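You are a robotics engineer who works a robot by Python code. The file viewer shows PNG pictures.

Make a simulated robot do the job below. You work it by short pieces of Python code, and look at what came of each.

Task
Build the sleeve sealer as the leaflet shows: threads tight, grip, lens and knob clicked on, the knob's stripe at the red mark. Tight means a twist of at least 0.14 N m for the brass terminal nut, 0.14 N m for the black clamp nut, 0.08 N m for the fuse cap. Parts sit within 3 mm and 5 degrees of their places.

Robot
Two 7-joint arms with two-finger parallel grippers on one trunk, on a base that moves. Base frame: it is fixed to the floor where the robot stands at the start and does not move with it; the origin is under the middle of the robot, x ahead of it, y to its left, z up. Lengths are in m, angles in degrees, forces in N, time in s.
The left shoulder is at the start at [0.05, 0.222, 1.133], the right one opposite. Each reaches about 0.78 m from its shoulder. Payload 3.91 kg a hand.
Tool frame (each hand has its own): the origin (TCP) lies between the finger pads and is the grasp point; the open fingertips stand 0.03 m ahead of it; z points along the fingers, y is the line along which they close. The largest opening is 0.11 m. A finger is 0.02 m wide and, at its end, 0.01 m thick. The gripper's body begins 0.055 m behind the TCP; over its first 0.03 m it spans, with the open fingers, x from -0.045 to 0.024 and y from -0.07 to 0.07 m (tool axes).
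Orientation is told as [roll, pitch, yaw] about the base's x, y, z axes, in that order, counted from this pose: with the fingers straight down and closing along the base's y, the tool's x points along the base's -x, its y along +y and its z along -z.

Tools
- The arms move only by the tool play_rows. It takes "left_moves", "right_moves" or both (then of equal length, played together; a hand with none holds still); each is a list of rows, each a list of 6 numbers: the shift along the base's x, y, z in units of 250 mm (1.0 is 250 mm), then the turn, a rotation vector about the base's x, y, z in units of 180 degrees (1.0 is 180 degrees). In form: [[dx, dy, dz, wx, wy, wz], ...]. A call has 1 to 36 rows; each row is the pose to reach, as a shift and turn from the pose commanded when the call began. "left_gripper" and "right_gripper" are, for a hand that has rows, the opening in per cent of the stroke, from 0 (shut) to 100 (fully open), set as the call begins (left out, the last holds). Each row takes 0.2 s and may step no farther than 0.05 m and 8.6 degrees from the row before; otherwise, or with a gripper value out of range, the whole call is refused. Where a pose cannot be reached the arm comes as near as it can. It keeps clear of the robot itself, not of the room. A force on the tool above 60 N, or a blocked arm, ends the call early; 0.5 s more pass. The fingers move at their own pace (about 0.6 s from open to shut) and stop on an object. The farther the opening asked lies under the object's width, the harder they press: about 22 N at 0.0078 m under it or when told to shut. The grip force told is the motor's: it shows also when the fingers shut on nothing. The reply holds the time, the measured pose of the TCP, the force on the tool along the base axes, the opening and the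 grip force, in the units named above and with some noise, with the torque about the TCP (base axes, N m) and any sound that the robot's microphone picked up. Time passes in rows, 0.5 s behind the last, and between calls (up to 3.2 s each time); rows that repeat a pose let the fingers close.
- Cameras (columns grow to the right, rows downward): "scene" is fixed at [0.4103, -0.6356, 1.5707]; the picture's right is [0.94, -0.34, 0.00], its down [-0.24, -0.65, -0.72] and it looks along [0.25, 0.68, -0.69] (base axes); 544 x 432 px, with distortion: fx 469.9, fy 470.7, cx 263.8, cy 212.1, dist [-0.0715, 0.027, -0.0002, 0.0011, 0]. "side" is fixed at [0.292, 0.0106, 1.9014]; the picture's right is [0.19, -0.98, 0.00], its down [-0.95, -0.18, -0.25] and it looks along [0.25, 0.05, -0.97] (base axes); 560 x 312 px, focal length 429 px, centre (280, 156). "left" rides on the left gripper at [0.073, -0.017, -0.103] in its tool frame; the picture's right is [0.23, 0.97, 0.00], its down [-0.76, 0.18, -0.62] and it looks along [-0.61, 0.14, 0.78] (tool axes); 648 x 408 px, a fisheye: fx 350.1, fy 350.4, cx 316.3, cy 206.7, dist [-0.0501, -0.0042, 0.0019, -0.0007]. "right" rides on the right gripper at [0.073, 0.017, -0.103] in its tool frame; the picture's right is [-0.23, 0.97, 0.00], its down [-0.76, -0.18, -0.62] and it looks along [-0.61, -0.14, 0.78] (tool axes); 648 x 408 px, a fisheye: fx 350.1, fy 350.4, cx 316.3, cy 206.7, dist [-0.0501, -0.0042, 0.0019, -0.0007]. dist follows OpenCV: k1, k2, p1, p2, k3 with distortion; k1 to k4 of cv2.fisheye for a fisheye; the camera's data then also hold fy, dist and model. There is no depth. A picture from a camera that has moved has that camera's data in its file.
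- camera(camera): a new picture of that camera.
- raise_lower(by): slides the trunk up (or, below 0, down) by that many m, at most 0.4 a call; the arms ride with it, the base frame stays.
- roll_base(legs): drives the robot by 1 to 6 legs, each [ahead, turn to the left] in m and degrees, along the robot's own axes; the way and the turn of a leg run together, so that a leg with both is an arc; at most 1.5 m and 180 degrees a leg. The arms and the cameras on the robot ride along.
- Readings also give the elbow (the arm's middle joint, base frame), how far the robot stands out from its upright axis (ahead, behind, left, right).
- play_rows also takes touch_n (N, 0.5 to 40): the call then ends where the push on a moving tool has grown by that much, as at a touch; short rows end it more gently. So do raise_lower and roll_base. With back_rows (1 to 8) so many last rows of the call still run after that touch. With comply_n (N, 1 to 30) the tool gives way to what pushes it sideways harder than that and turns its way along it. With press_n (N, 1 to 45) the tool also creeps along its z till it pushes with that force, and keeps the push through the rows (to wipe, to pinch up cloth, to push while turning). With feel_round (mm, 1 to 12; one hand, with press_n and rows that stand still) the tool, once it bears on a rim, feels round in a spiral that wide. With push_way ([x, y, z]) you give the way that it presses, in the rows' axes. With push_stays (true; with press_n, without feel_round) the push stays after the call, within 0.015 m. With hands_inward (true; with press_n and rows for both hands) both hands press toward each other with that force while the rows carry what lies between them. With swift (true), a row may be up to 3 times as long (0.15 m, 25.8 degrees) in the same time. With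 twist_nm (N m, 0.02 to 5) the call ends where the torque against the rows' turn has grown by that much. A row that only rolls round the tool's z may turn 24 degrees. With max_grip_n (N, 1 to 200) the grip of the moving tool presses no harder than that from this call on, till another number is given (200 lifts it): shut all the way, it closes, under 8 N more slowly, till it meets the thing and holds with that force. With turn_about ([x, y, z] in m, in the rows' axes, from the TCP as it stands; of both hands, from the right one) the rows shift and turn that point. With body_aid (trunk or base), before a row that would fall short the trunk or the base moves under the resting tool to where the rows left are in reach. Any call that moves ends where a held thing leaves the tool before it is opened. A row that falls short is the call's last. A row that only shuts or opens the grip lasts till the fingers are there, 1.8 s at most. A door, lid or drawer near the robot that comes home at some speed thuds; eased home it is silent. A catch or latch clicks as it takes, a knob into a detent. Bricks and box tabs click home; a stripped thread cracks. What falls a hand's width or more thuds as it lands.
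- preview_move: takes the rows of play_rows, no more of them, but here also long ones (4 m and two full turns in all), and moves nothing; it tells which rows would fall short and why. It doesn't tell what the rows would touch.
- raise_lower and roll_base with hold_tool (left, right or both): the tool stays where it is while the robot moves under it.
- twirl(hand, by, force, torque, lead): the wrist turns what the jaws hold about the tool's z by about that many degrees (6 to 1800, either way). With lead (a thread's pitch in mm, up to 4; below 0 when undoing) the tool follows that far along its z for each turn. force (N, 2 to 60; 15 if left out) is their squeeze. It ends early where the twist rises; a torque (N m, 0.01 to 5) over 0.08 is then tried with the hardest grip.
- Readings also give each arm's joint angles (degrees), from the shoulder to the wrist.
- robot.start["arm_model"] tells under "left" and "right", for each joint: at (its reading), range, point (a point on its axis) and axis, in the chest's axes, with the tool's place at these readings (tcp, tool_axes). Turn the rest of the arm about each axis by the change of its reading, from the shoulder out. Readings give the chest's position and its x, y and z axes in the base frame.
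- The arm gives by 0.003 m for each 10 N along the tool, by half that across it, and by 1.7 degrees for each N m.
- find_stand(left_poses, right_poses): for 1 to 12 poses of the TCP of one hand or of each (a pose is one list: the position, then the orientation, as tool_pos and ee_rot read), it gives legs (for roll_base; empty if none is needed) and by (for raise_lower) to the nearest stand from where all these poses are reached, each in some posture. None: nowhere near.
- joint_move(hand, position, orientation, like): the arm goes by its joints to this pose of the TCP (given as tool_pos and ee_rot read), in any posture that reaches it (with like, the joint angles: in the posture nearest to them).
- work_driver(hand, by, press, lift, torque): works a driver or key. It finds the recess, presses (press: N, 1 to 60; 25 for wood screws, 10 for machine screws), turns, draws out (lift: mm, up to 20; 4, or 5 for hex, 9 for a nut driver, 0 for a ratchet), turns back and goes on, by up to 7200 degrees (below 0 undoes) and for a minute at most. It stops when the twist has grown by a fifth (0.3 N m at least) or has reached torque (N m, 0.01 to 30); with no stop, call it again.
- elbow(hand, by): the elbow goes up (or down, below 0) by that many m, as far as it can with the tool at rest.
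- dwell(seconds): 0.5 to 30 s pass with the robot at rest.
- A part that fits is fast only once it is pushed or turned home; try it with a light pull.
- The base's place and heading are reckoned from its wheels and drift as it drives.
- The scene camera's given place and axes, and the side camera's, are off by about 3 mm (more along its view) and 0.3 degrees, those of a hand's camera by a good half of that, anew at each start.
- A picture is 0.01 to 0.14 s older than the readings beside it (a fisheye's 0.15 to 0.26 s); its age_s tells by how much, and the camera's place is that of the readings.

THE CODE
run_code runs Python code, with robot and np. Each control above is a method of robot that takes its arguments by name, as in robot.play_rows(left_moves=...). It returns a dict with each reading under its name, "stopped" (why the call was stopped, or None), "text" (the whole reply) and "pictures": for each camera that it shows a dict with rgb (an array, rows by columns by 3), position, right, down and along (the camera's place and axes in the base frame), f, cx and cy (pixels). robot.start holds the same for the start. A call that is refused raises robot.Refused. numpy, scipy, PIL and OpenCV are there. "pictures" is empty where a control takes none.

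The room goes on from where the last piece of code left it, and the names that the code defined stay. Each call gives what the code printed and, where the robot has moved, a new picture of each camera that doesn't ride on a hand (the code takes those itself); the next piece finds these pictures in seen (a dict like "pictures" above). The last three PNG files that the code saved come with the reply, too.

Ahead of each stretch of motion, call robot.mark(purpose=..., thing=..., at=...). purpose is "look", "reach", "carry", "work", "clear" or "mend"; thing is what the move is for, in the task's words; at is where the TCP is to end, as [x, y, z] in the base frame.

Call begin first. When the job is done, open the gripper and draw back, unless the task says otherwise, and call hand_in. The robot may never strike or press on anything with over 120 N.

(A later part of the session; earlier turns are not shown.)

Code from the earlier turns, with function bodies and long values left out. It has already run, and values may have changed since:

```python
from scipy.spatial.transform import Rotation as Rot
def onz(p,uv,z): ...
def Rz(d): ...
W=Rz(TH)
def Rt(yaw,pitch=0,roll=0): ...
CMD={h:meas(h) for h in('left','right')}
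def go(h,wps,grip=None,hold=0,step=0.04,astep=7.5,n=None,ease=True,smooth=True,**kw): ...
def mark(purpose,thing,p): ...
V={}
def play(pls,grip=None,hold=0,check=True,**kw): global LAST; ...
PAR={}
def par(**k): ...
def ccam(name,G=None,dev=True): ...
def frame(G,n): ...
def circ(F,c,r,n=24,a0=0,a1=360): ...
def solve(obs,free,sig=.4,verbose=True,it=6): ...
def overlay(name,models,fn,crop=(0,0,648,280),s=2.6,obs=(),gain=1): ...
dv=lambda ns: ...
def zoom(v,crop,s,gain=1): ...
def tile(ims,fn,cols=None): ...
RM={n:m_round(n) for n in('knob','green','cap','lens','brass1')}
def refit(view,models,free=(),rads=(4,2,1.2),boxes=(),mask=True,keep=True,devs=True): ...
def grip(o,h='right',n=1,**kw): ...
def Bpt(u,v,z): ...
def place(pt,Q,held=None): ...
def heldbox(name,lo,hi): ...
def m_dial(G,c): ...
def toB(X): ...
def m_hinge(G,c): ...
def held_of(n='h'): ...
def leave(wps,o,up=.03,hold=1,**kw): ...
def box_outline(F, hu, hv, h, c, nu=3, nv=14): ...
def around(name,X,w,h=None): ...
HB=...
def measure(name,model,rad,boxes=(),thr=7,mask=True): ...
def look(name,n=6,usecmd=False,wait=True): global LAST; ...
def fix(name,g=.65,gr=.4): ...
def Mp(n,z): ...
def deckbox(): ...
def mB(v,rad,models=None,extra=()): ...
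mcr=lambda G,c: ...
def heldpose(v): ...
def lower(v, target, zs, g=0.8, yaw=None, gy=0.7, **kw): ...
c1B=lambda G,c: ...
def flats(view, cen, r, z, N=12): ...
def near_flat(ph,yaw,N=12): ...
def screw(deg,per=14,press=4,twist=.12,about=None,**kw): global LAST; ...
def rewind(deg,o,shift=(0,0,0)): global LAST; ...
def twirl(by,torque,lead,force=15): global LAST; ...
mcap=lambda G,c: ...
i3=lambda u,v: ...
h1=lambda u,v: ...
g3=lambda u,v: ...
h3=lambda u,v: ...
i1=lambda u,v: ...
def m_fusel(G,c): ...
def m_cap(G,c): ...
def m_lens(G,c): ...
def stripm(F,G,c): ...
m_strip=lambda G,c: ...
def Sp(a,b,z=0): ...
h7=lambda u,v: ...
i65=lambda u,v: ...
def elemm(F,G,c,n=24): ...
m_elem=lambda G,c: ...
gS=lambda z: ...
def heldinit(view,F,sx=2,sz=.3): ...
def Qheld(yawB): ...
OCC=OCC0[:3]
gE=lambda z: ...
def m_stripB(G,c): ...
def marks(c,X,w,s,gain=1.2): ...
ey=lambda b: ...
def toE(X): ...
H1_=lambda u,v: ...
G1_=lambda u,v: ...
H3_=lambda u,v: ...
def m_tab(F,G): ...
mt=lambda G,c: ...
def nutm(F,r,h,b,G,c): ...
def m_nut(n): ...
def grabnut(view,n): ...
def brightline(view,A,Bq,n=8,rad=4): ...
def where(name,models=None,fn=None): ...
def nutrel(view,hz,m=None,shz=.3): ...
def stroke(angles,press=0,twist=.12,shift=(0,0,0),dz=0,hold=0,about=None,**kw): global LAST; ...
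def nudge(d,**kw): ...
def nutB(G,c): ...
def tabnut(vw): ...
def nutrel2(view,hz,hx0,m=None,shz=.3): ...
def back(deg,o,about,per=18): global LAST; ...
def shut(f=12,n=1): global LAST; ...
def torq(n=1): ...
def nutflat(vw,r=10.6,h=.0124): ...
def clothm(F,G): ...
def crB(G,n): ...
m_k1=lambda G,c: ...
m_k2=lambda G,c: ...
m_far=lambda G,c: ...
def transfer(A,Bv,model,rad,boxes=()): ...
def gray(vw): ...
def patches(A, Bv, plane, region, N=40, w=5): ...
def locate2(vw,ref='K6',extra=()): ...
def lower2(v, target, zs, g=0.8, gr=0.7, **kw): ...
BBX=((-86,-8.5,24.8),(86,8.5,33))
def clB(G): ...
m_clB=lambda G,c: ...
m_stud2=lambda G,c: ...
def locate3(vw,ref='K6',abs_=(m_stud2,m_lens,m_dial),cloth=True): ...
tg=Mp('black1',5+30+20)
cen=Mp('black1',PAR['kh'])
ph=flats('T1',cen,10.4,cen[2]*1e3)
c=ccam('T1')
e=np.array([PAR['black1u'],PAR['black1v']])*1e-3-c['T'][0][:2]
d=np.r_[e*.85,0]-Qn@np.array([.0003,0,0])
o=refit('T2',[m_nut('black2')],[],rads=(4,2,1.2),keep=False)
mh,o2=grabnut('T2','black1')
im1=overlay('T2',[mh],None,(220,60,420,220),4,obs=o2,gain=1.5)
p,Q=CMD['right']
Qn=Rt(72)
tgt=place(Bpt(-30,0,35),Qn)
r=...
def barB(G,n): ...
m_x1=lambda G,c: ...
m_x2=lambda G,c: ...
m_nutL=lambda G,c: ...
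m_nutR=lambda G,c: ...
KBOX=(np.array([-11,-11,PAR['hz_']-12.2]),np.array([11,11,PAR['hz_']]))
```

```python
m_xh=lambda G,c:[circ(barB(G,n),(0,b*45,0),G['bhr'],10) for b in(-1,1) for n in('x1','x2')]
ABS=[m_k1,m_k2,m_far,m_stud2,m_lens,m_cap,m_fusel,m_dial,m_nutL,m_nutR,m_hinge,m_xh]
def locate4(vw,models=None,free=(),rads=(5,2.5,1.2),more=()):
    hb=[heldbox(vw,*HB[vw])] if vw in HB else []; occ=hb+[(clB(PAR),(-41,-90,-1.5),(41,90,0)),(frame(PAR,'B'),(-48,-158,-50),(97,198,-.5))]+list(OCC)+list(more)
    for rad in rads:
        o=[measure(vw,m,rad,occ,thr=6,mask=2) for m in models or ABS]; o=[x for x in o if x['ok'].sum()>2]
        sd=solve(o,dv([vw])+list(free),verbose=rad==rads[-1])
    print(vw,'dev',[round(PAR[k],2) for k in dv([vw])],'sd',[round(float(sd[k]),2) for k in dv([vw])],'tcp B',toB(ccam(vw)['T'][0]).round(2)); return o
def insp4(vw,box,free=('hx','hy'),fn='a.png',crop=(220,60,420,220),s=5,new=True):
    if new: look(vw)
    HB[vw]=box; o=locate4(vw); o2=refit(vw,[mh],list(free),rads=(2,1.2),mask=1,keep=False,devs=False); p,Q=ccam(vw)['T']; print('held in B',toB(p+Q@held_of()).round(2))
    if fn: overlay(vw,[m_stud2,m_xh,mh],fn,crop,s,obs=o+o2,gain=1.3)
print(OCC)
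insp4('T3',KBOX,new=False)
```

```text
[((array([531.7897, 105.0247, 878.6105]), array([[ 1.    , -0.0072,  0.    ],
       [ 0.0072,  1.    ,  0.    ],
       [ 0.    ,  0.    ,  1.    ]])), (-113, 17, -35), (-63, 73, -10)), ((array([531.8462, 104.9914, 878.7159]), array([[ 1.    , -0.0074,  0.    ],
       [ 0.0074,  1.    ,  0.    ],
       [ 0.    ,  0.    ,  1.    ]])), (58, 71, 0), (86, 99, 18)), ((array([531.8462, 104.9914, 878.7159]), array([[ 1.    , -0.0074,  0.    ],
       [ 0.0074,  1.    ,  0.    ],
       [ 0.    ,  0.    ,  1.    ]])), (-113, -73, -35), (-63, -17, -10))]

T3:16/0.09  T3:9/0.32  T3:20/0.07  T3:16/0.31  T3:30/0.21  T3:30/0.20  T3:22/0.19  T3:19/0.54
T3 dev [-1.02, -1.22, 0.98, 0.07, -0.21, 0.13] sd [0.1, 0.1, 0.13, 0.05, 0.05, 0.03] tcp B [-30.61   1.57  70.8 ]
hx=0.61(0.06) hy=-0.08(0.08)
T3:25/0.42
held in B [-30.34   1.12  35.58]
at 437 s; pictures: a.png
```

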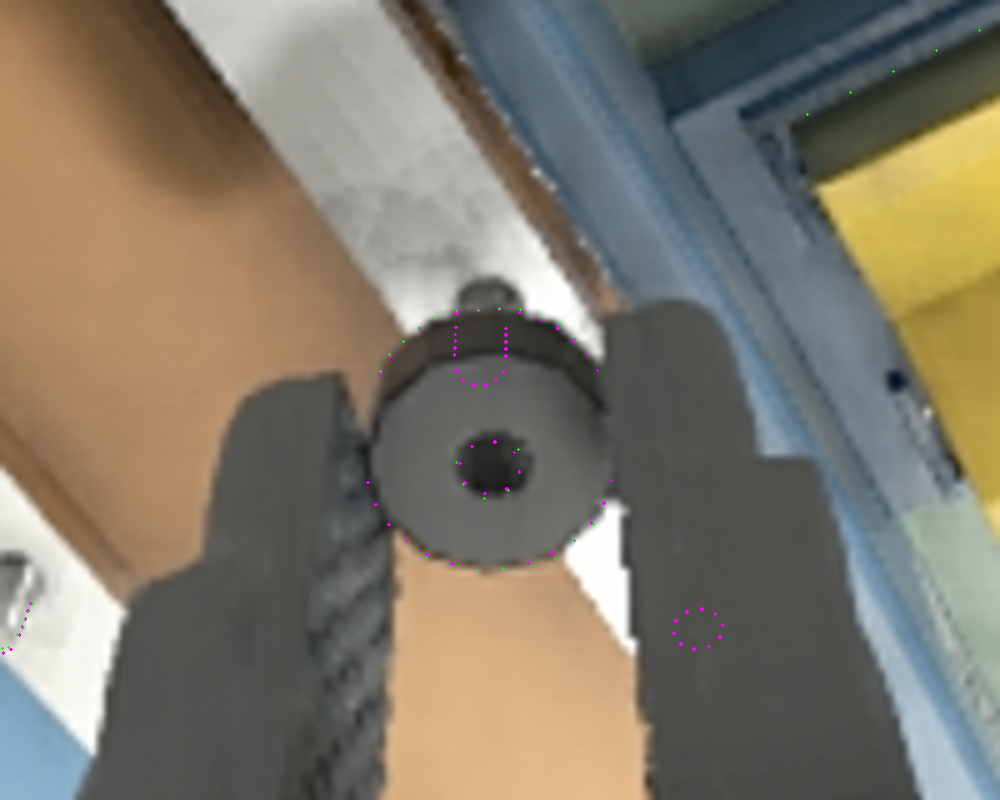

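```python
fix('T3',.8,.6); PAR['hrc']=0
def lower3(v,target,zs,g=.8,gr=.7,**kw):
    # round part: centre it and set the tool's axis upright
    p_,Q_=ccam(v)['T']; b=toB(p_+Q_@held_of()); Bf=frame(PAR,'B'); p,Q=CMD['right']; d=g*(np.array(target)-b[:2])
    rv=gr*np.cross(Q_[:,2],[0,0,-1.]); Q2=Rot.from_rotvec(rv).as_matrix()@Q; p=p+Q@held_of()-Q2@held_of()
    print('shift',d.round(2),'rot',np.degrees(rv).round(2)); pl=[(p+Bf[1]@np.array([d[0],d[1],z-b[2]])*1e-3,Q2) for z in zs]
    r=play({'right':pl},**kw); p,Q=CMD['right']; print('held (by readings) in B',toB(p+Q@held_of()).round(2)); return r
r=lower3('T3',(-30,0),[33.8,32.5],touch_n=1.5)
insp4('T4',KBOX)
```

```text
fix T3 [501.434  106.5926 949.9673] vs cmd mm [-0.97  0.98  0.58] rot [ 0.23 -0.63  0.18]
shift [ 0.27 -0.89] rot [-0.16  0.44  0.  ]
t 437.7 stopped: None
right pos [0.5024 0.1057 0.9457] d_cmd mm [ 0.3  0.1 -1.1] drot [-0.07  0.28 -0.21] F [-0.6  0.6 -0.4] T [-0.01 -0.01 -0.01] open 0.0206 grip 22.0 q [66.9, 26.7, -82.7, 117.8, -109.5, 96.4, -151.4]
  >> right joints allow a turn about the tool's z of: [330.0, -20.0]
held (by readings) in B [-30.03  -0.03  32.38]
T4 read [502.794  105.3263 946.2641] vs cmd mm [ 0.62 -0.28 -0.51] rot [ 0.09  0.15 -0.11] F ['right_mean force: [-0.16, -0.1, -0.43]']

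T4:16/0.12  T4:9/0.20  T4:19/0.08  T4:16/0.39  T4:30/0.21  T4:30/0.29  T4:22/0.13  T4:19/0.52
T4 dev [-0.71, -0.53, 0.18, 0.06, -0.17, 0.13] sd [0.09, 0.09, 0.12, 0.05, 0.05, 0.03] tcp B [-29.97  -0.23  67.28]
hx=0.62(0.06) hy=-0.08(0.09)
T4:24/0.42
held in B [-30.11  -0.76  32.06]
at 438 s; pictures: scene, side, a.png
```

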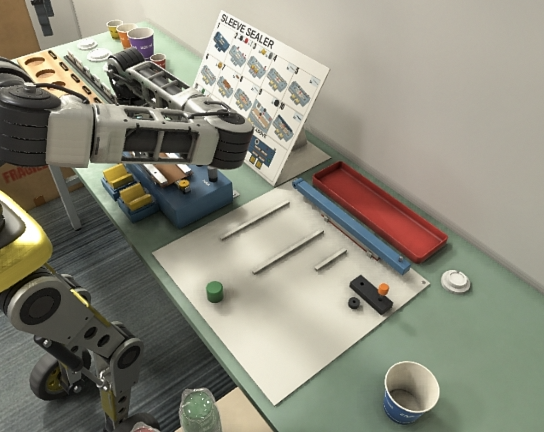

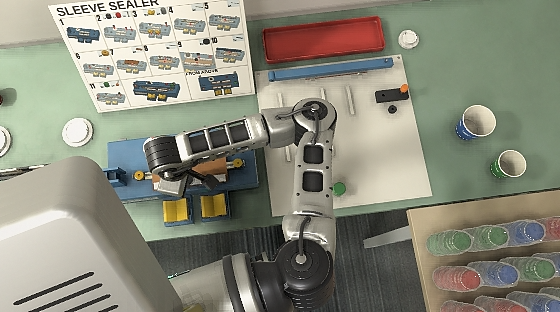

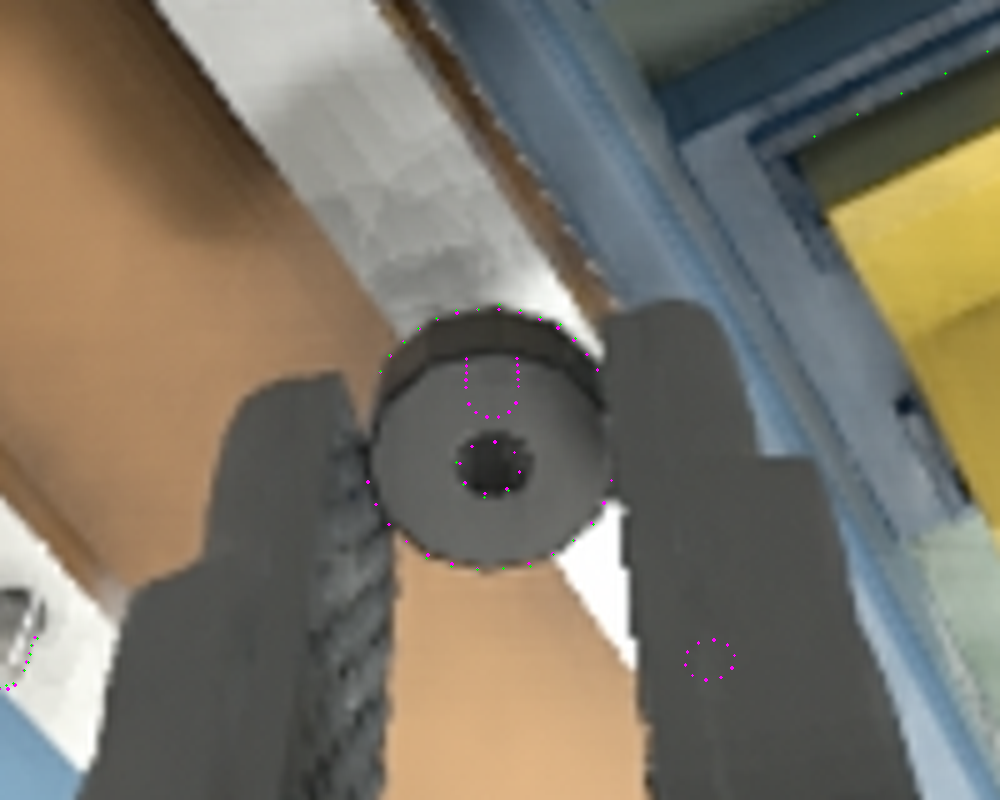

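```python
fix('T4',.8,.5)
r=lower3('T4',(-30,-.1),[31.5,30.3,29,27.5,25.5],g=.75,gr=.4,touch_n=2)
p,Q=CMD['right']; mark('work','first black clamp nut',p-[0,0,.004])
r=play({'right':[(p,Q)]*5},check=False,press_n=3)
insp4('T5',KBOX)
```

```text
fix T4 [502.0828 104.7949 946.4445] vs cmd mm [-0.09 -0.81 -0.33] rot [ 0.15 -0.03  0.02]
shift [0.09 0.49] rot [-0.05 -0.02 -0.  ]
t 439.6 stopped: stopped in row 4 (right hand): the force on the tool changed by as much as was asked; the commanded pose now lies on the row's line, as far along as the tool got
right pos [0.5013 0.1075 0.9449] d_cmd mm [-0.9  2.   4.9] drot [-0.03  0.19 -0.12] F [ 0.8 -1.5  0.3] T [-0.04  0.02 -0.01] open 0.0206 grip 22.3 q [66.8, 26.4, -82.9, 117.4, -109.8, 96.2, -151.4]
  >> right joints allow a turn about the tool's z of: [330.0, -20.0]
  >> stopped in row 4 (right hand): the force on the tool changed by as much as was asked; the commanded pose now lies on the row's line, as far along as the tool got
   synced [0.502  0.1072 0.9447]
held (by readings) in B [-30.33   1.58  30.3 ]
t 440.9 stopped: None
right pos [0.5028 0.1072 0.941 ] d_cmd mm [ 0.8  0.  -3.7] drot [-0.11  0.1  -0.05] F [-0.7 -0.7  0.1] T [-0.06 -0.    0.03] open 0.0206 grip 21.9 q [66.5, 26.4, -83.2, 117.1, -110.1, 95.9, -151.6]
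  >> left_mean force: [0.05, 0.08, 0.09]
  >> right_mean force: [0.44, -1.11, 0.76]
  >> right joints allow a turn about the tool's z of: [330.0, -20.0]
   synced [0.5037 0.1069 0.9409]
T5 read [503.6449 106.8708 940.8417] vs cmd mm [-0.01  0.   -0.03] rot [-0.01  0.05  0.01] F ['right_mean force: [-0.21, -1.8, 0.39]']

T5:16/0.16  T5:9/0.15  T5:19/0.16  T5:16/0.44  T5:30/0.33  T5:30/0.32  T5:21/0.20  T5:18/0.47
T5 dev [-1.25, -1.04, 0.37, 0.1, -0.24, 0.11] sd [0.09, 0.09, 0.12, 0.05, 0.05, 0.03] tcp B [-29.65   0.8   62.04]
hx=0.59(0.06) hy=-0.10(0.09)
T5:24/0.40
held in B [-29.84   0.2   26.82]
at 441 s; pictures: scene, side, a.png
```

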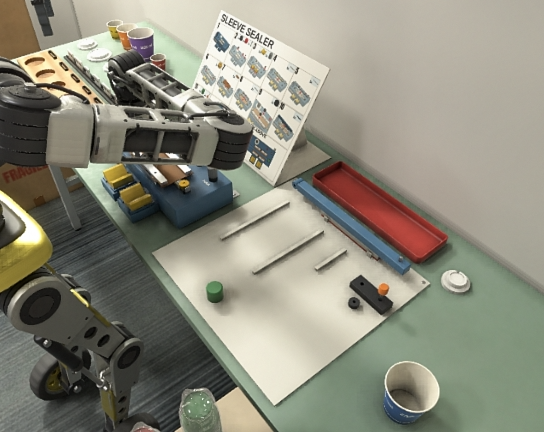

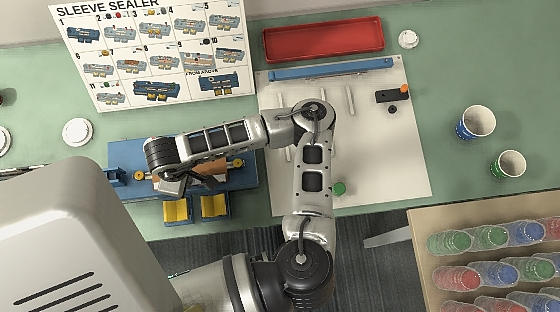

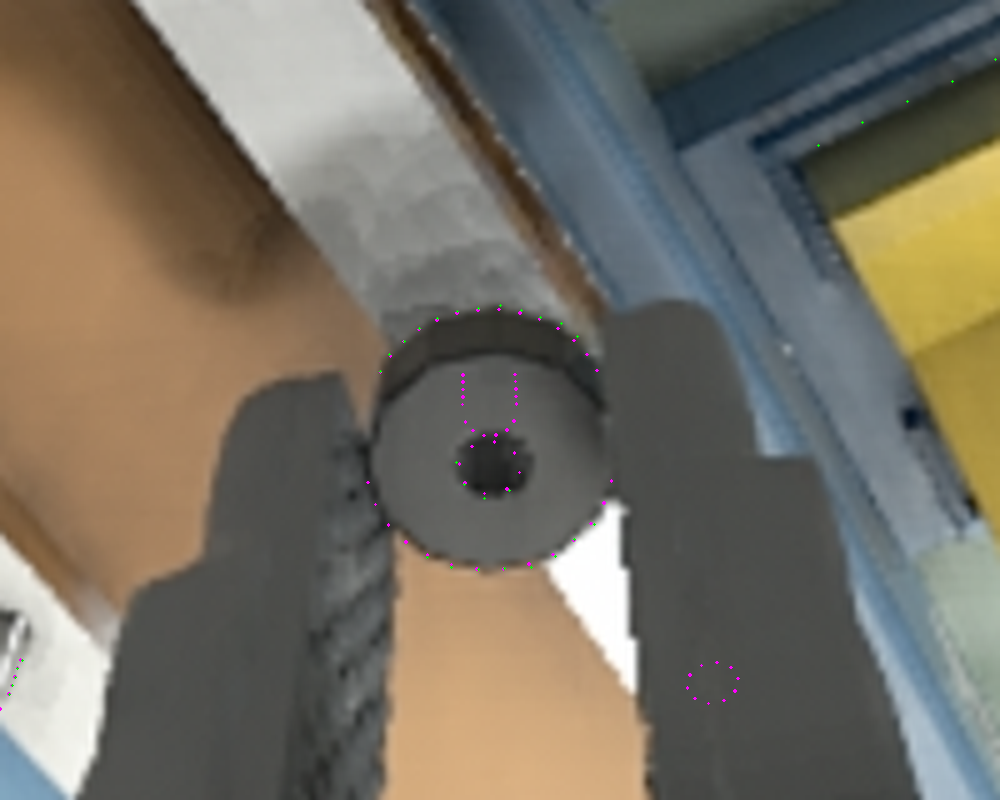

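```python
r=stroke([.01,.01,.01,.01,.01,5,10]+[15]*20+[10],press=3,twist=.12,shift=(0,-.0004,0),about=(.0002,0,.035))
insp4('T6',KBOX)
```

```text
t 447.5 stopped: None
right pos [0.503  0.1068 0.9368] d_cmd mm [0. 0. 0.] drot [0. 0. 0.] F [-1.3 -2.6  0.7] T [-0.04  0.01  0.06] open 0.0206 grip 21.7 q [42.8, 18.9, -59.6, 116.8, -127.9, 116.4, 161.3]
  >> right joints allow a turn about the tool's z of: [10.0, -350.0]
yaw 72.0 -> 107.2 sank mm 4.2 tcp B [-29.37   1.11  57.42]
T6 read [502.7143 106.1546 936.5723] vs cmd mm [ 0.04  0.02 -0.01] rot [-0.01  0.01  0.  ] F ['right_mean force: [-0.32, -2.58, 0.01]']

T6:8/0.33  T6:11/0.31  T6:24/0.08  T6:16/0.31  T6:26/0.37  T6:22/0.13  T6:40/0.37
T6 dev [-0.82, -0.39, -0.11, -0.1, -0.26, -0.01] sd [0.06, 0.07, 0.11, 0.05, 0.05, 0.03] tcp B [-30.16   0.75  57.3 ]
hx=0.70(0.05) hy=-0.06(0.09)
T6:25/0.33
held in B [-29.99  -0.27  22.09]
at 448 s; pictures: scene, side, a.png
```

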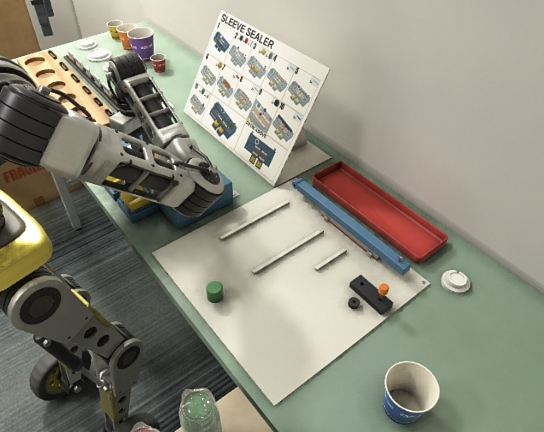

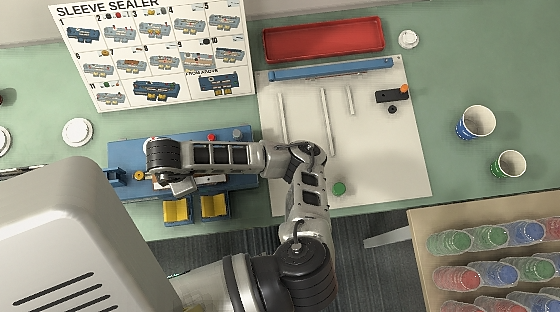

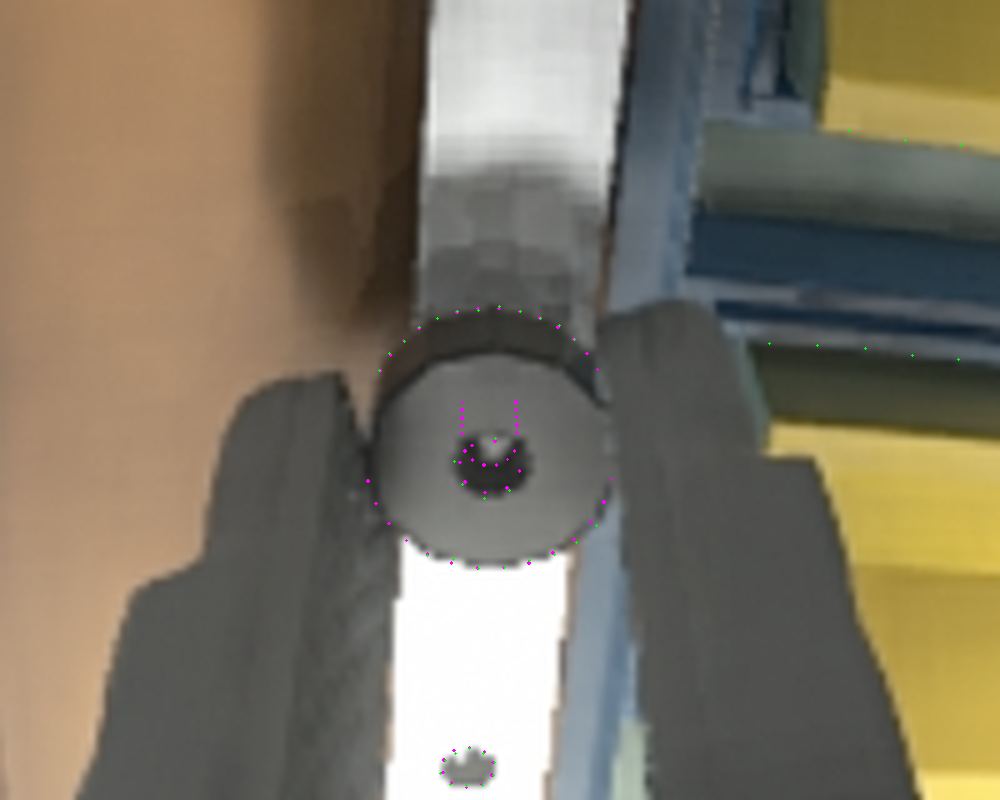

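```python
CNT=[0]
def cycle(zb,press=0,shift=(0,0,0),angles=[6,9]+[15]*20+[9,6],hz=35.2,rw=330):
    CNT[0]+=1; vw='U%d'%CNT[0]
    r=rewind(rw,.027,shift=shift)
    look(vw); b=toB(V[vw]['tcp'][0]); print('tcp',b.round(2)); d,o2=nutrel(vw,b[2]-zb,shz=.4)
    p,Q=CMD['right']; e=Q@np.array([PAR['hx']-.5,PAR['hy']-.1,0]); dz=np.clip(zb+hz-b[2],-1.5,1.5); d=np.array([e[0]*.7,e[1]*.7,dz*.7])*1e-3
    assert np.linalg.norm(d)<.003
    r=play({'right':[(p+d,Q)]},{'right':0},check=False,max_grip_n=14)
    assert 0.0198<r['right_opening']<0.022
    return stroke(angles,press=press,twist=.1,dz=0 if press else -.8e-3*sum(angles)/360,about=(0,0,.035))
r=cycle(22.0,press=2.5,shift=(0,-.0004,0))
insp4('T7',KBOX)
```

```text
t 452.1 stopped: None
right pos [0.5029 0.107  0.9363] d_cmd mm [0. 0. 0.] drot [0. 0. 0.] F [-0.5 -1.1 -0.4] T [ 0.   -0.03  0.03] open 0.0267 grip 0.1 q [84.0, 25.5, -102.5, 116.7, -101.3, 79.3, -152.4]
  >> right joints allow a turn about the tool's z of: [340.0, -20.0]
U1 read [502.2983 105.8892 936.2006] vs cmd mm [-0.13 -1.38 -0.06] rot [-0.03  0.14 -0.35] F ['right_mean force: [-0.02, -0.47, 0.29]']
tcp [-29.75   0.87  57.04]
hx=0.79(0.17) hy=0.31(0.07) hz_=34.29(0.29)
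U1:32/0.31
nut axis from TCP (work, mm) [-0.75 -0.92] nut by readings in B [-30.5   -0.05  22.76]
t 453.1 stopped: None
right pos [0.5029 0.1071 0.9364] d_cmd mm [ 0.6 -0.   0. ] drot [ 0.03  0.17 -0.24] F [0.6 0.5 0.8] T [-0.01  0.   -0.04] open 0.021 grip 12.8 q [84.0, 25.5, -102.5, 116.7, -101.3, 79.3, -152.2]
  >> right joints allow a turn about the tool's z of: [340.0, -20.0]
t 458.3 stopped: None
right pos [0.5015 0.1058 0.9354] d_cmd mm [0. 0. 0.] drot [0. 0. 0.] F [-1.3  0.1  2.9] T [-0.03  0.14  0.03] open 0.0209 grip 12.7 q [50.9, 23.0, -68.5, 116.8, -121.0, 108.3, 166.8]
  >> right joints allow a turn about the tool's z of: [10.0, -350.0]
yaw 77.0 -> 107.1 sank mm 1.0 tcp B [-31.02   0.69  56.22]
T7 read [501.0438 105.6961 935.3787] vs cmd mm [ 0.02 -0.01 -0.01] rot [ 0.04  0.01 -0.05] F ['right_mean force: [0.1, -0.27, 2.69]']

T7:8/0.31  T7:11/0.31  T7:24/0.18  T7:13/0.07  T7:30/0.31  T7:22/0.09  T7:38/0.38
T7 dev [0.62, -0.05, -0.55, -0.14, -0.29, -0.01] sd [0.06, 0.07, 0.11, 0.05, 0.05, 0.03] tcp B [-30.38   0.63  55.67]
hx=0.67(0.05) hy=-0.06(0.08)
T7:26/0.35
held in B [-30.14  -0.25  21.39]
at 459 s; pictures: scene, side, a.png
```

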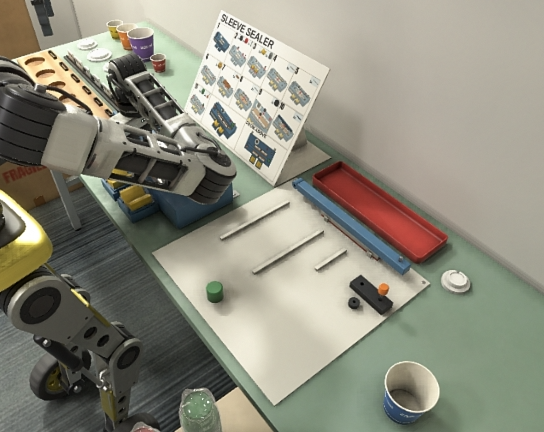

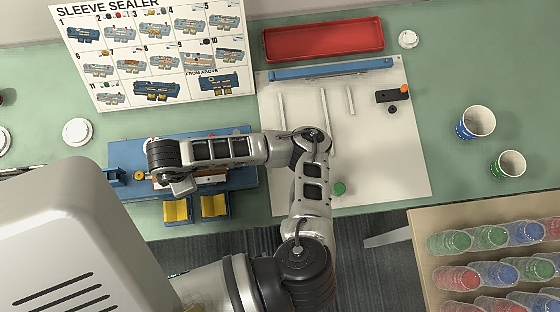

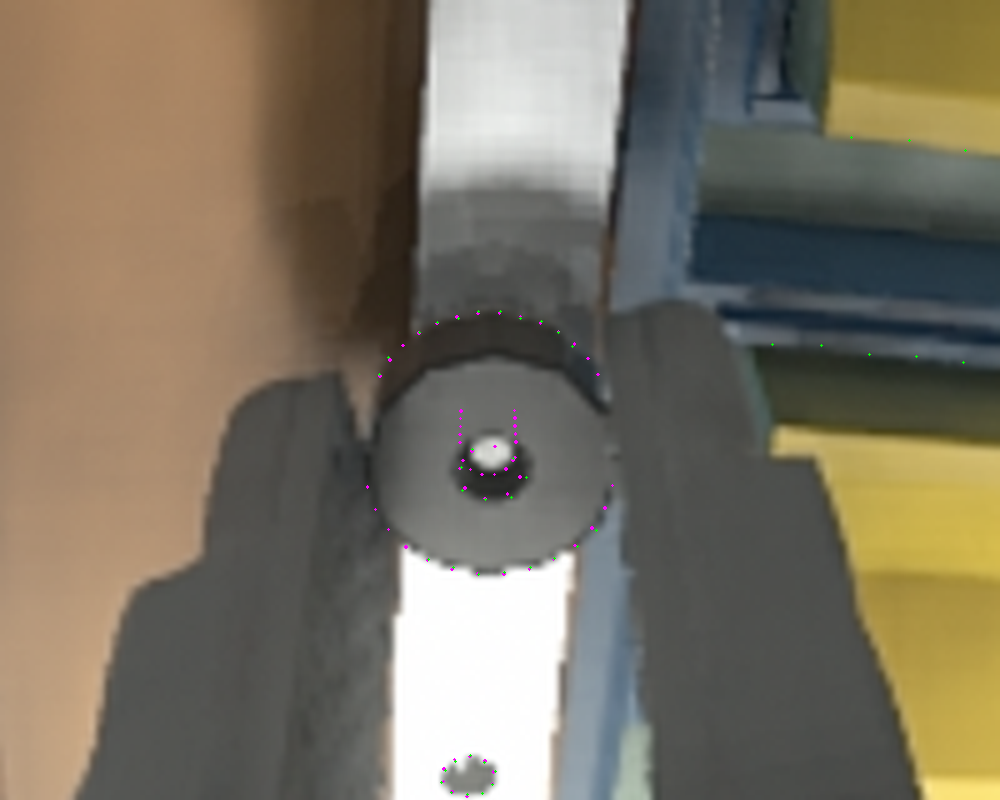

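```python
for k,zb in enumerate((21.3,20.6,19.9)):
    r=cycle(zb,hz=35.0,shift=(0,0,.0007 if k==0 else 0),angles=[6,9]+[15]*20+[9,6] if k==0 else [6]+[13]*24+[12])
    if r['stopped']: break
insp4('T8',KBOX)
```

```text
t 463.0 stopped: None
right pos [0.5018 0.1068 0.9336] d_cmd mm [0. 0. 0.] drot [0. 0. 0.] F [0.1 0.9 0.2] T [ 0.02 -0.04 -0.02] open 0.0267 grip 0.1 q [83.5, 25.7, -102.1, 116.9, -101.8, 79.4, -152.4]
  >> right joints allow a turn about the tool's z of: [340.0, -20.0]
U2 read [501.9219 106.3126 933.7914] vs cmd mm [-0.03  0.15 -0.05] rot [-0.  -0.  -0.1] F ['right_mean force: [-0.41, -0.05, -0.37]']
tcp [-30.12   1.29  54.63]
hx=1.00(0.17) hy=-0.28(0.07) hz_=33.02(0.29)
U2:32/0.26
nut axis from TCP (work, mm) [-0.11 -1.07] nut by readings in B [-30.24   0.23  21.61]
t 464.2 stopped: None
right pos [0.502  0.1064 0.934 ] d_cmd mm [-0.1  0.6 -0.9] drot [ 0.11  0.01 -0.09] F [-0.7  3.3 -0.3] T [ 0.1   0.06 -0.01] open 0.0208 grip 12.3 q [83.5, 26.0, -102.1, 117.1, -101.8, 79.3, -152.3]
  >> right joints allow a turn about the tool's z of: [340.0, -20.0]
t 469.4 stopped: None
right pos [0.5017 0.1067 0.9334] d_cmd mm [0. 0. 0.] drot [0. 0. 0.] F [-2.4 -2.1 -0.4] T [-0.07 -0.03  0.05] open 0.0207 grip 12.2 q [54.5, 23.9, -72.3, 116.5, -118.3, 105.6, 168.7]
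  >> right joints allow a turn about the tool's z of: [10.0, -350.0]
yaw 77.1 -> 107.0 sank mm 0.6 tcp B [-30.     1.52  54.55]
t 473.5 stopped: None
right pos [0.5025 0.106  0.9362] d_cmd mm [0. 0. 0.] drot [0. 0. 0.] F [-0.4 -0.5 -0.1] T [ 0.01  0.01 -0.03] open 0.0266 grip 0.1 q [84.3, 25.6, -102.9, 116.8, -101.3, 78.7, -152.3]
  >> right joints allow a turn about the tool's z of: [340.0, -20.0]
U3 read [502.7847 105.8635 936.2158] vs cmd mm [0.09 0.03 0.05] rot [-0.   -0.    0.08] F ['right_mean force: [-0.23, 0.06, 0.0]']
tcp [-29.26   0.84  57.05]
hx=0.65(0.17) hy=0.24(0.07) hz_=35.75(0.30)
U3:33/0.32
nut axis from TCP (work, mm) [-0.6  -0.61] nut by readings in B [-29.87   0.23  21.31]
t 474.7 stopped: None
right pos [0.503  0.106  0.9348] d_cmd mm [ 0.5  0.2 -0.3] drot [ 0.03  0.04 -0.03] F [ 0.  -0.6  1.8] T [0.   0.04 0.03] open 0.0207 grip 12.4 q [84.2, 25.6, -102.9, 116.7, -101.4, 78.6, -152.4]
  >> right joints allow a turn about the tool's z of: [340.0, -20.0]
t 480.3 stopped: None
right pos [0.5031 0.107  0.9348] d_cmd mm [0. 0. 0.] drot [0. 0. 0.] F [-1.6  1.8  0.2] T [0.01 0.08 0.04] open 0.0207 grip 12.7 q [54.3, 24.1, -71.8, 116.8, -118.3, 105.6, 168.3]
  >> right joints allow a turn about the tool's z of: [10.0, -350.0]
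yaw 77.1 -> 107.2 sank mm 0.0 tcp B [-29.1    1.19  55.31]
t 484.6 stopped: None
right pos [0.5023 0.1063 0.9331] d_cmd mm [0. 0. 0.] drot [0. 0. 0.] F [-0.2  0.5 -0.8] T [ 0.01 -0.03 -0.01] open 0.0268 grip 0.1 q [84.6, 25.3, -103.3, 116.8, -101.2, 78.5, -152.2]
  >> right joints allow a turn about the tool's z of: [340.0, -20.0]
U4 read [502.0381 106.4444 933.2146] vs cmd mm [-0.08  0.08 -0.1 ] rot [ 0.01  0.05 -0.09] F ['right_mean force: [0.21, -0.4, 0.06]']
tcp [-30.     1.42  54.05]
hx=1.27(0.16) hy=-0.64(0.07) hz_=33.74(0.29)
U4:32/0.28
nut axis from TCP (work, mm) [ 0.14 -1.46] nut by readings in B [-29.88  -0.04  20.31]
t 485.6 stopped: None
right pos [0.5028 0.1063 0.933 ] d_cmd mm [ 0.3  0.5 -0.9] drot [ 0.02  0.04 -0.17] F [ 1.5  1.3 -0.7] T [ 0.03 -0.05  0.02] open 0.0206 grip 11.9 q [84.6, 25.4, -103.3, 116.9, -101.3, 78.5, -152.0]
  >> right joints allow a turn about the tool's z of: [340.0, -20.0]
t 488.6 stopped: stopped in row 11 (right hand): the torque grew by the amount asked; the commanded pose is now the measured one
right pos [0.5033 0.1045 0.9347] d_cmd mm [0. 0. 0.] drot [0. 0. 0.] F [ 0.3 -0.3  0. ] T [ 0.06 -0.03 -0.07] open 0.0205 grip 12.3 q [75.8, 27.2, -94.5, 117.6, -106.6, 86.1, -24.9]
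  >> right joints allow a turn about the tool's z of: [210.0, -150.0]
  >> stopped in row 11 (right hand): the torque grew by the amount asked; the commanded pose is now the measured one
yaw 77.1 -> -51.7 sank mm -1.7 tcp B [-28.9   -1.26  54.02]
T8 read [503.1418 103.7927 933.1829] vs cmd mm [-0.02  0.02  0.  ] rot [-0.03  0.04  0.07] F ['right_mean force: [0.22, -0.13, -0.23]']

T8:8/0.19  T8:8/0.19  T8:10/0.14  T8:12/0.26  T8:35/0.31  T8:20/0.53
T8 dev [-0.78, 0.19, 0.09, -0.19, -0.15, 0.06] sd [0.09, 0.08, 0.14, 0.06, 0.06, 0.04] tcp B [-29.7   -1.04  54.11]
hx=1.22(0.05) hy=0.10(0.09)
T8:24/0.33
held in B [-30.09  -0.    20.36]
at 489 s; pictures: scene, side, a.png
```

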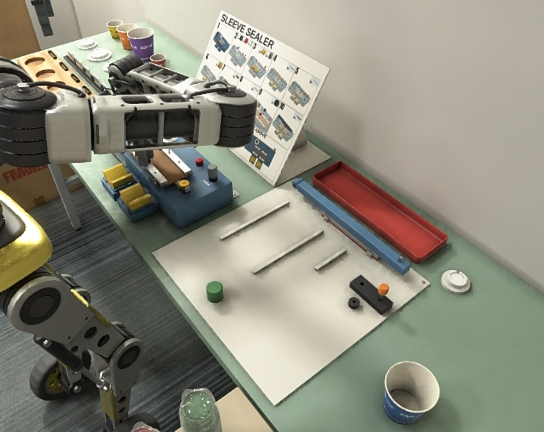

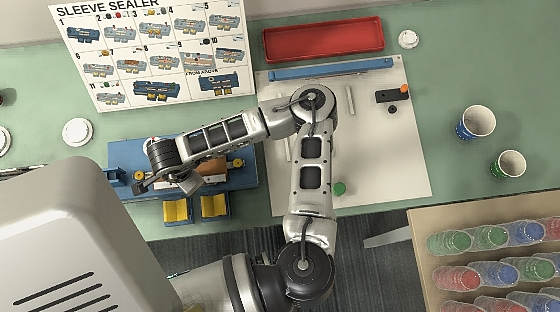

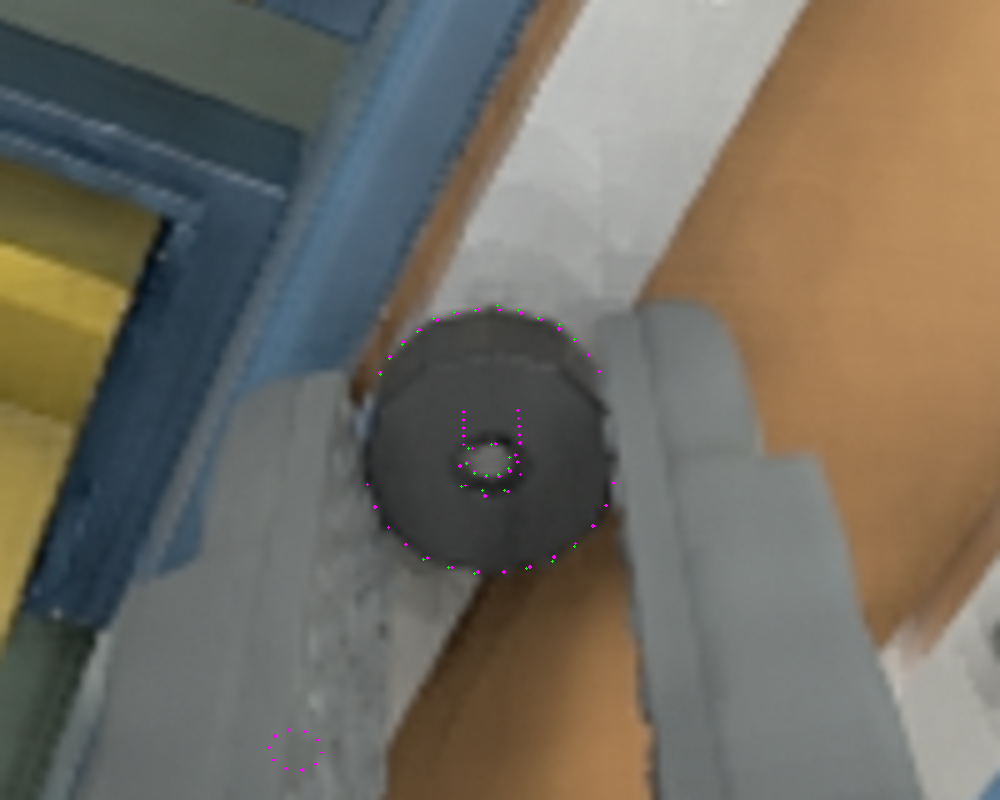

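```python
ph0=nutflat('T8',10.4,.012)
r=shut(200,2); print('baseline T',np.round(W.T@np.array(r['right_wrist_torque']),2))
r=stroke([2]*13,twist=.2,about=np.array([.0005,0,0]))
insp4('T9',KBOX,fn=None); nutflat('T9',10.4,.012)
tile([zoom(ccam(vw),(285,115,353,183),7,2) for vw in ['T8','T9']],'a.png')
```

```text
r 10.82 amp 0.046 flat normal at 13.6
T8 tool yaw -51.6 nut rel 5.2
shut t 489.6 open 0.021 grip 21.4 F [ 0.7  0.5 -0.4]
baseline T [-0.06  0.14 -0.01]
t 494.3 stopped: stopped in row 10 (right hand): the torque grew by the amount asked; the commanded pose is now the measured one
right pos [0.5029 0.1043 0.9347] d_cmd mm [0. 0. 0.] drot [0. 0. 0.] F [ 1.1  0.5 -0.5] T [-0.03 -0.01 -0.11] open 0.021 grip 21.5 q [74.4, 27.3, -93.1, 117.7, -107.6, 87.4, -9.5]
  >> right joints allow a turn about the tool's z of: [190.0, -160.0]
  >> stopped in row 10 (right hand): the torque grew by the amount asked; the commanded pose is now the measured one
yaw -51.7 -> -67.3 sank mm 0.0 tcp B [-29.23  -0.74  55.  ]
T9 read [502.8453 104.2745 934.162 ] vs cmd mm [ 0.02 -0.02 -0.  ] rot [0.03 0.05 0.1 ] F ['right_mean force: [-0.16, 0.13, 0.04]']

T9:8/0.06  T9:6/0.18  T9:15/0.18  T9:13/0.47  T9:19/0.28  T9:23/0.43
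T9 dev [-0.75, -0.65, -1.17, -0.21, -0.26, -0.11] sd [0.08, 0.08, 0.14, 0.08, 0.06, 0.04] tcp B [-29.96  -1.39  53.83]
hx=1.28(0.05) hy=0.05(0.09)
T9:25/0.31
held in B [-30.    -0.18  20.09]
r 9.5 amp 0.158 flat normal at 24.5
T9 tool yaw -67.3 nut rel 1.9
at 495 s; pictures: scene, side, a.png
```

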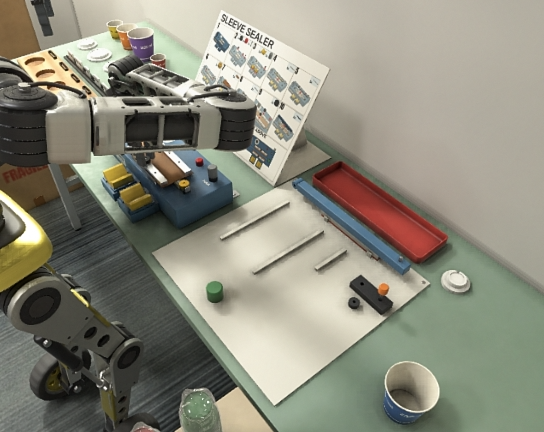

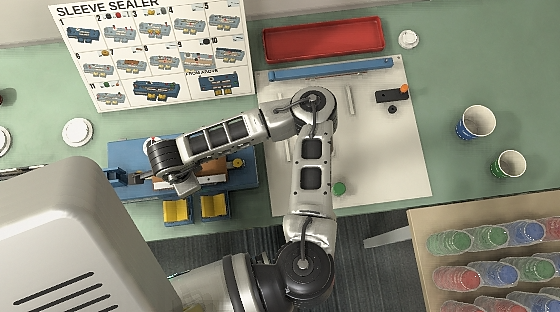

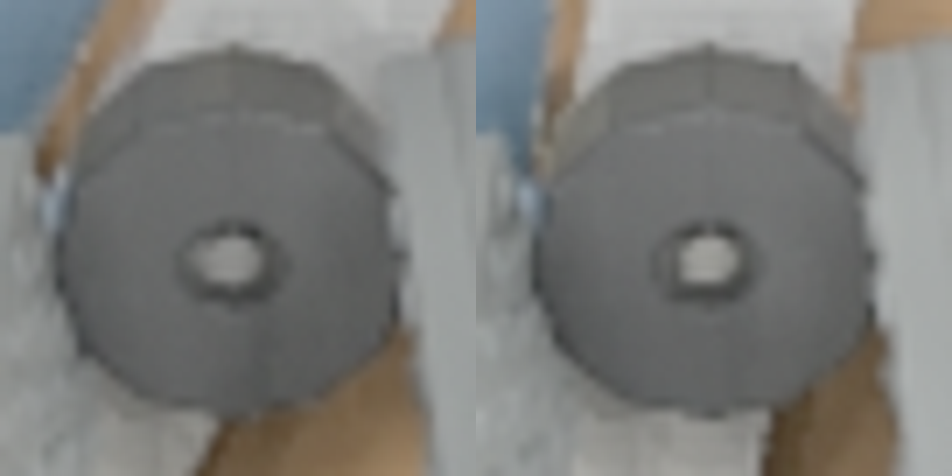

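```python
c=ccam('R1')
for uv,z in [((1547,274),.8235),((1495,545),.8235),((1520,579),.838),((1584,302),.838),((1649,296),.838),((1608,363),.838),((1571,519),.838)]:
    print(uv,(onz(c,np.array(uv)/2.6-.3,z)*1e3).round(1))
print(PAR['black2u'],PAR['black2v'])
for vw in ['O1','R1','T1']:
    c=ccam(vw); cen=Mp('black2',PAR['kh']); ph=flats(vw,cen,10.4,cen[2]*1e3)
tile([zoom(ccam(vw),around(vw,Mp('black2',6),26),9,2) for vw in ['O1','R1','G1','G2']],'a.png')
```

```text
(1547, 274) [ 670.3 -394.4  823.5]
(1495, 545) [ 672.2 -479.1  823.5]
(1520, 579) [ 673.1 -479.7  838. ]
(1584, 302) [ 671.2 -394.6  838. ]
(1649, 296) [ 699.9 -394.2  838. ]
(1608, 363) [ 686.3 -412.2  838. ]
(1571, 519) [ 688.1 -461.5  838. ]
645.5090209109217 -430.17935887889854
r 10.66 amp 0.077 flat normal at 28.6
r 10.68 amp 0.135 flat normal at 29.8
r 10.28 amp 0.026 flat normal at 28.5
at 495 s; pictures: a.png
```

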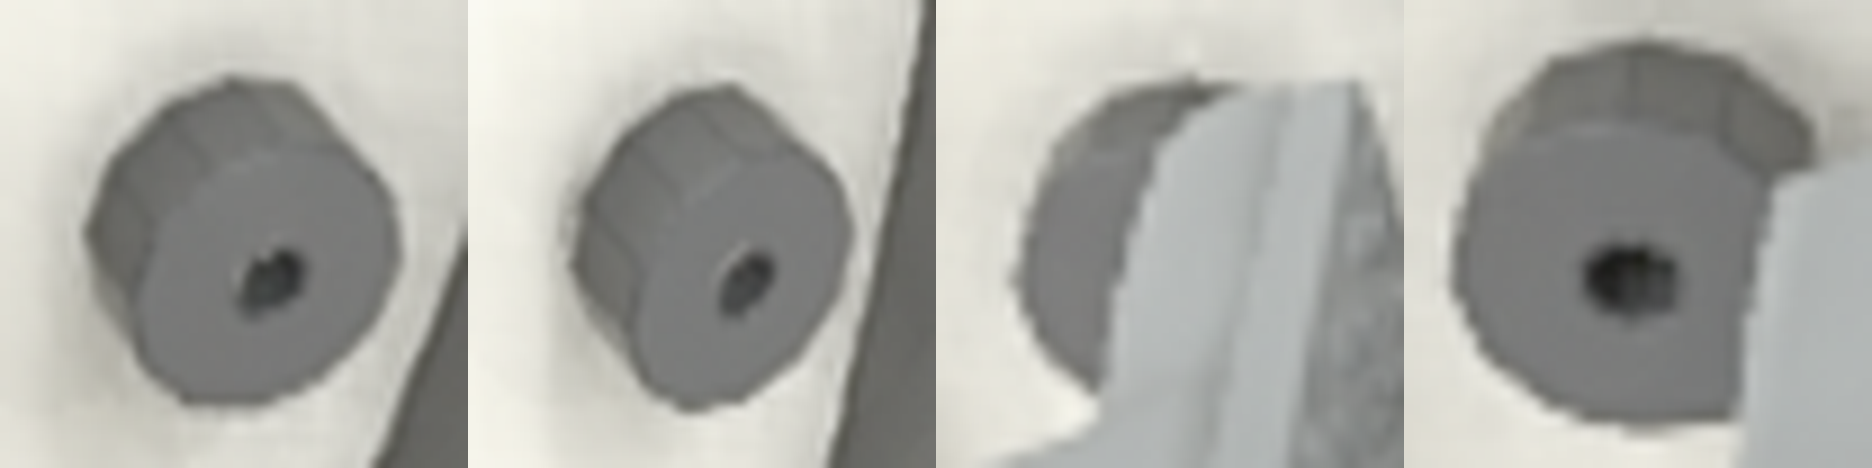

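```python
p,Q=CMD['right']; mark('clear','first black clamp nut',p+[0,0,.03])
tg=Mp('black2',5+30+22); Qn=Rt(-30.5)
mark('reach','second black clamp nut',tg-[0,0,.022])
r=leave([(np.array([.535,-.02,.966]),Rt(-60)),(np.array([.61,-.28,.95]),Rt(-40)),(tg+[-.008,.020,.028],Rt(-32)),(tg,Qn)],.028,up=.028,hold=0)
look('W1',usecmd=True)
o=refit('W1',[m_nut('black2'),RM['green']],['black2u','black2v'],rads=(5,2.5,1.2),keep=False)
c=ccam('W1'); cen=Mp('black2',PAR['kh']); ph=flats('W1',cen,10.4,cen[2]*1e3); print(near_flat(ph,-30.5), c['T'][0]*1e3, cen*1e3)
overlay('W1',[m_nut('black2'),RM['green']],'a.png',obs=o)
```

```text
t 499.2 stopped: None
right pos [ 0.6443 -0.4312  0.8795] d_cmd mm [-1.2 -1.  -1. ] drot [ 0.36  0.02 -0.1 ] F [0.7 0.1 0.2] T [0.02 0.   0.01] open 0.0277 grip 0.1 q [68.6, 80.7, -95.4, 65.5, -81.3, 64.5, -154.6]
  >> right joints allow a turn about the tool's z of: [320.0, -10.0]
W1 read [ 644.4856 -431.1119  879.8396] vs cmd mm [-1.02 -0.93 -0.66] rot [ 0.13 -0.03 -0.03] F ['right_mean force: [-0.19, 0.05, 0.09]']
black2u=645.63(0.72) black2v=-429.46(0.72)
W1:33/0.19
W1 dev [-0.0, -0.0, -1.61, 0.01, 0.0, 0.0]
r 10.63 amp 0.103 flat normal at 28.8
-31.19461920930359 [ 644.4807 -431.116   878.2312] [ 645.6295 -429.4647  835.5265]
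at 500 s; pictures: scene, side, a.png
```

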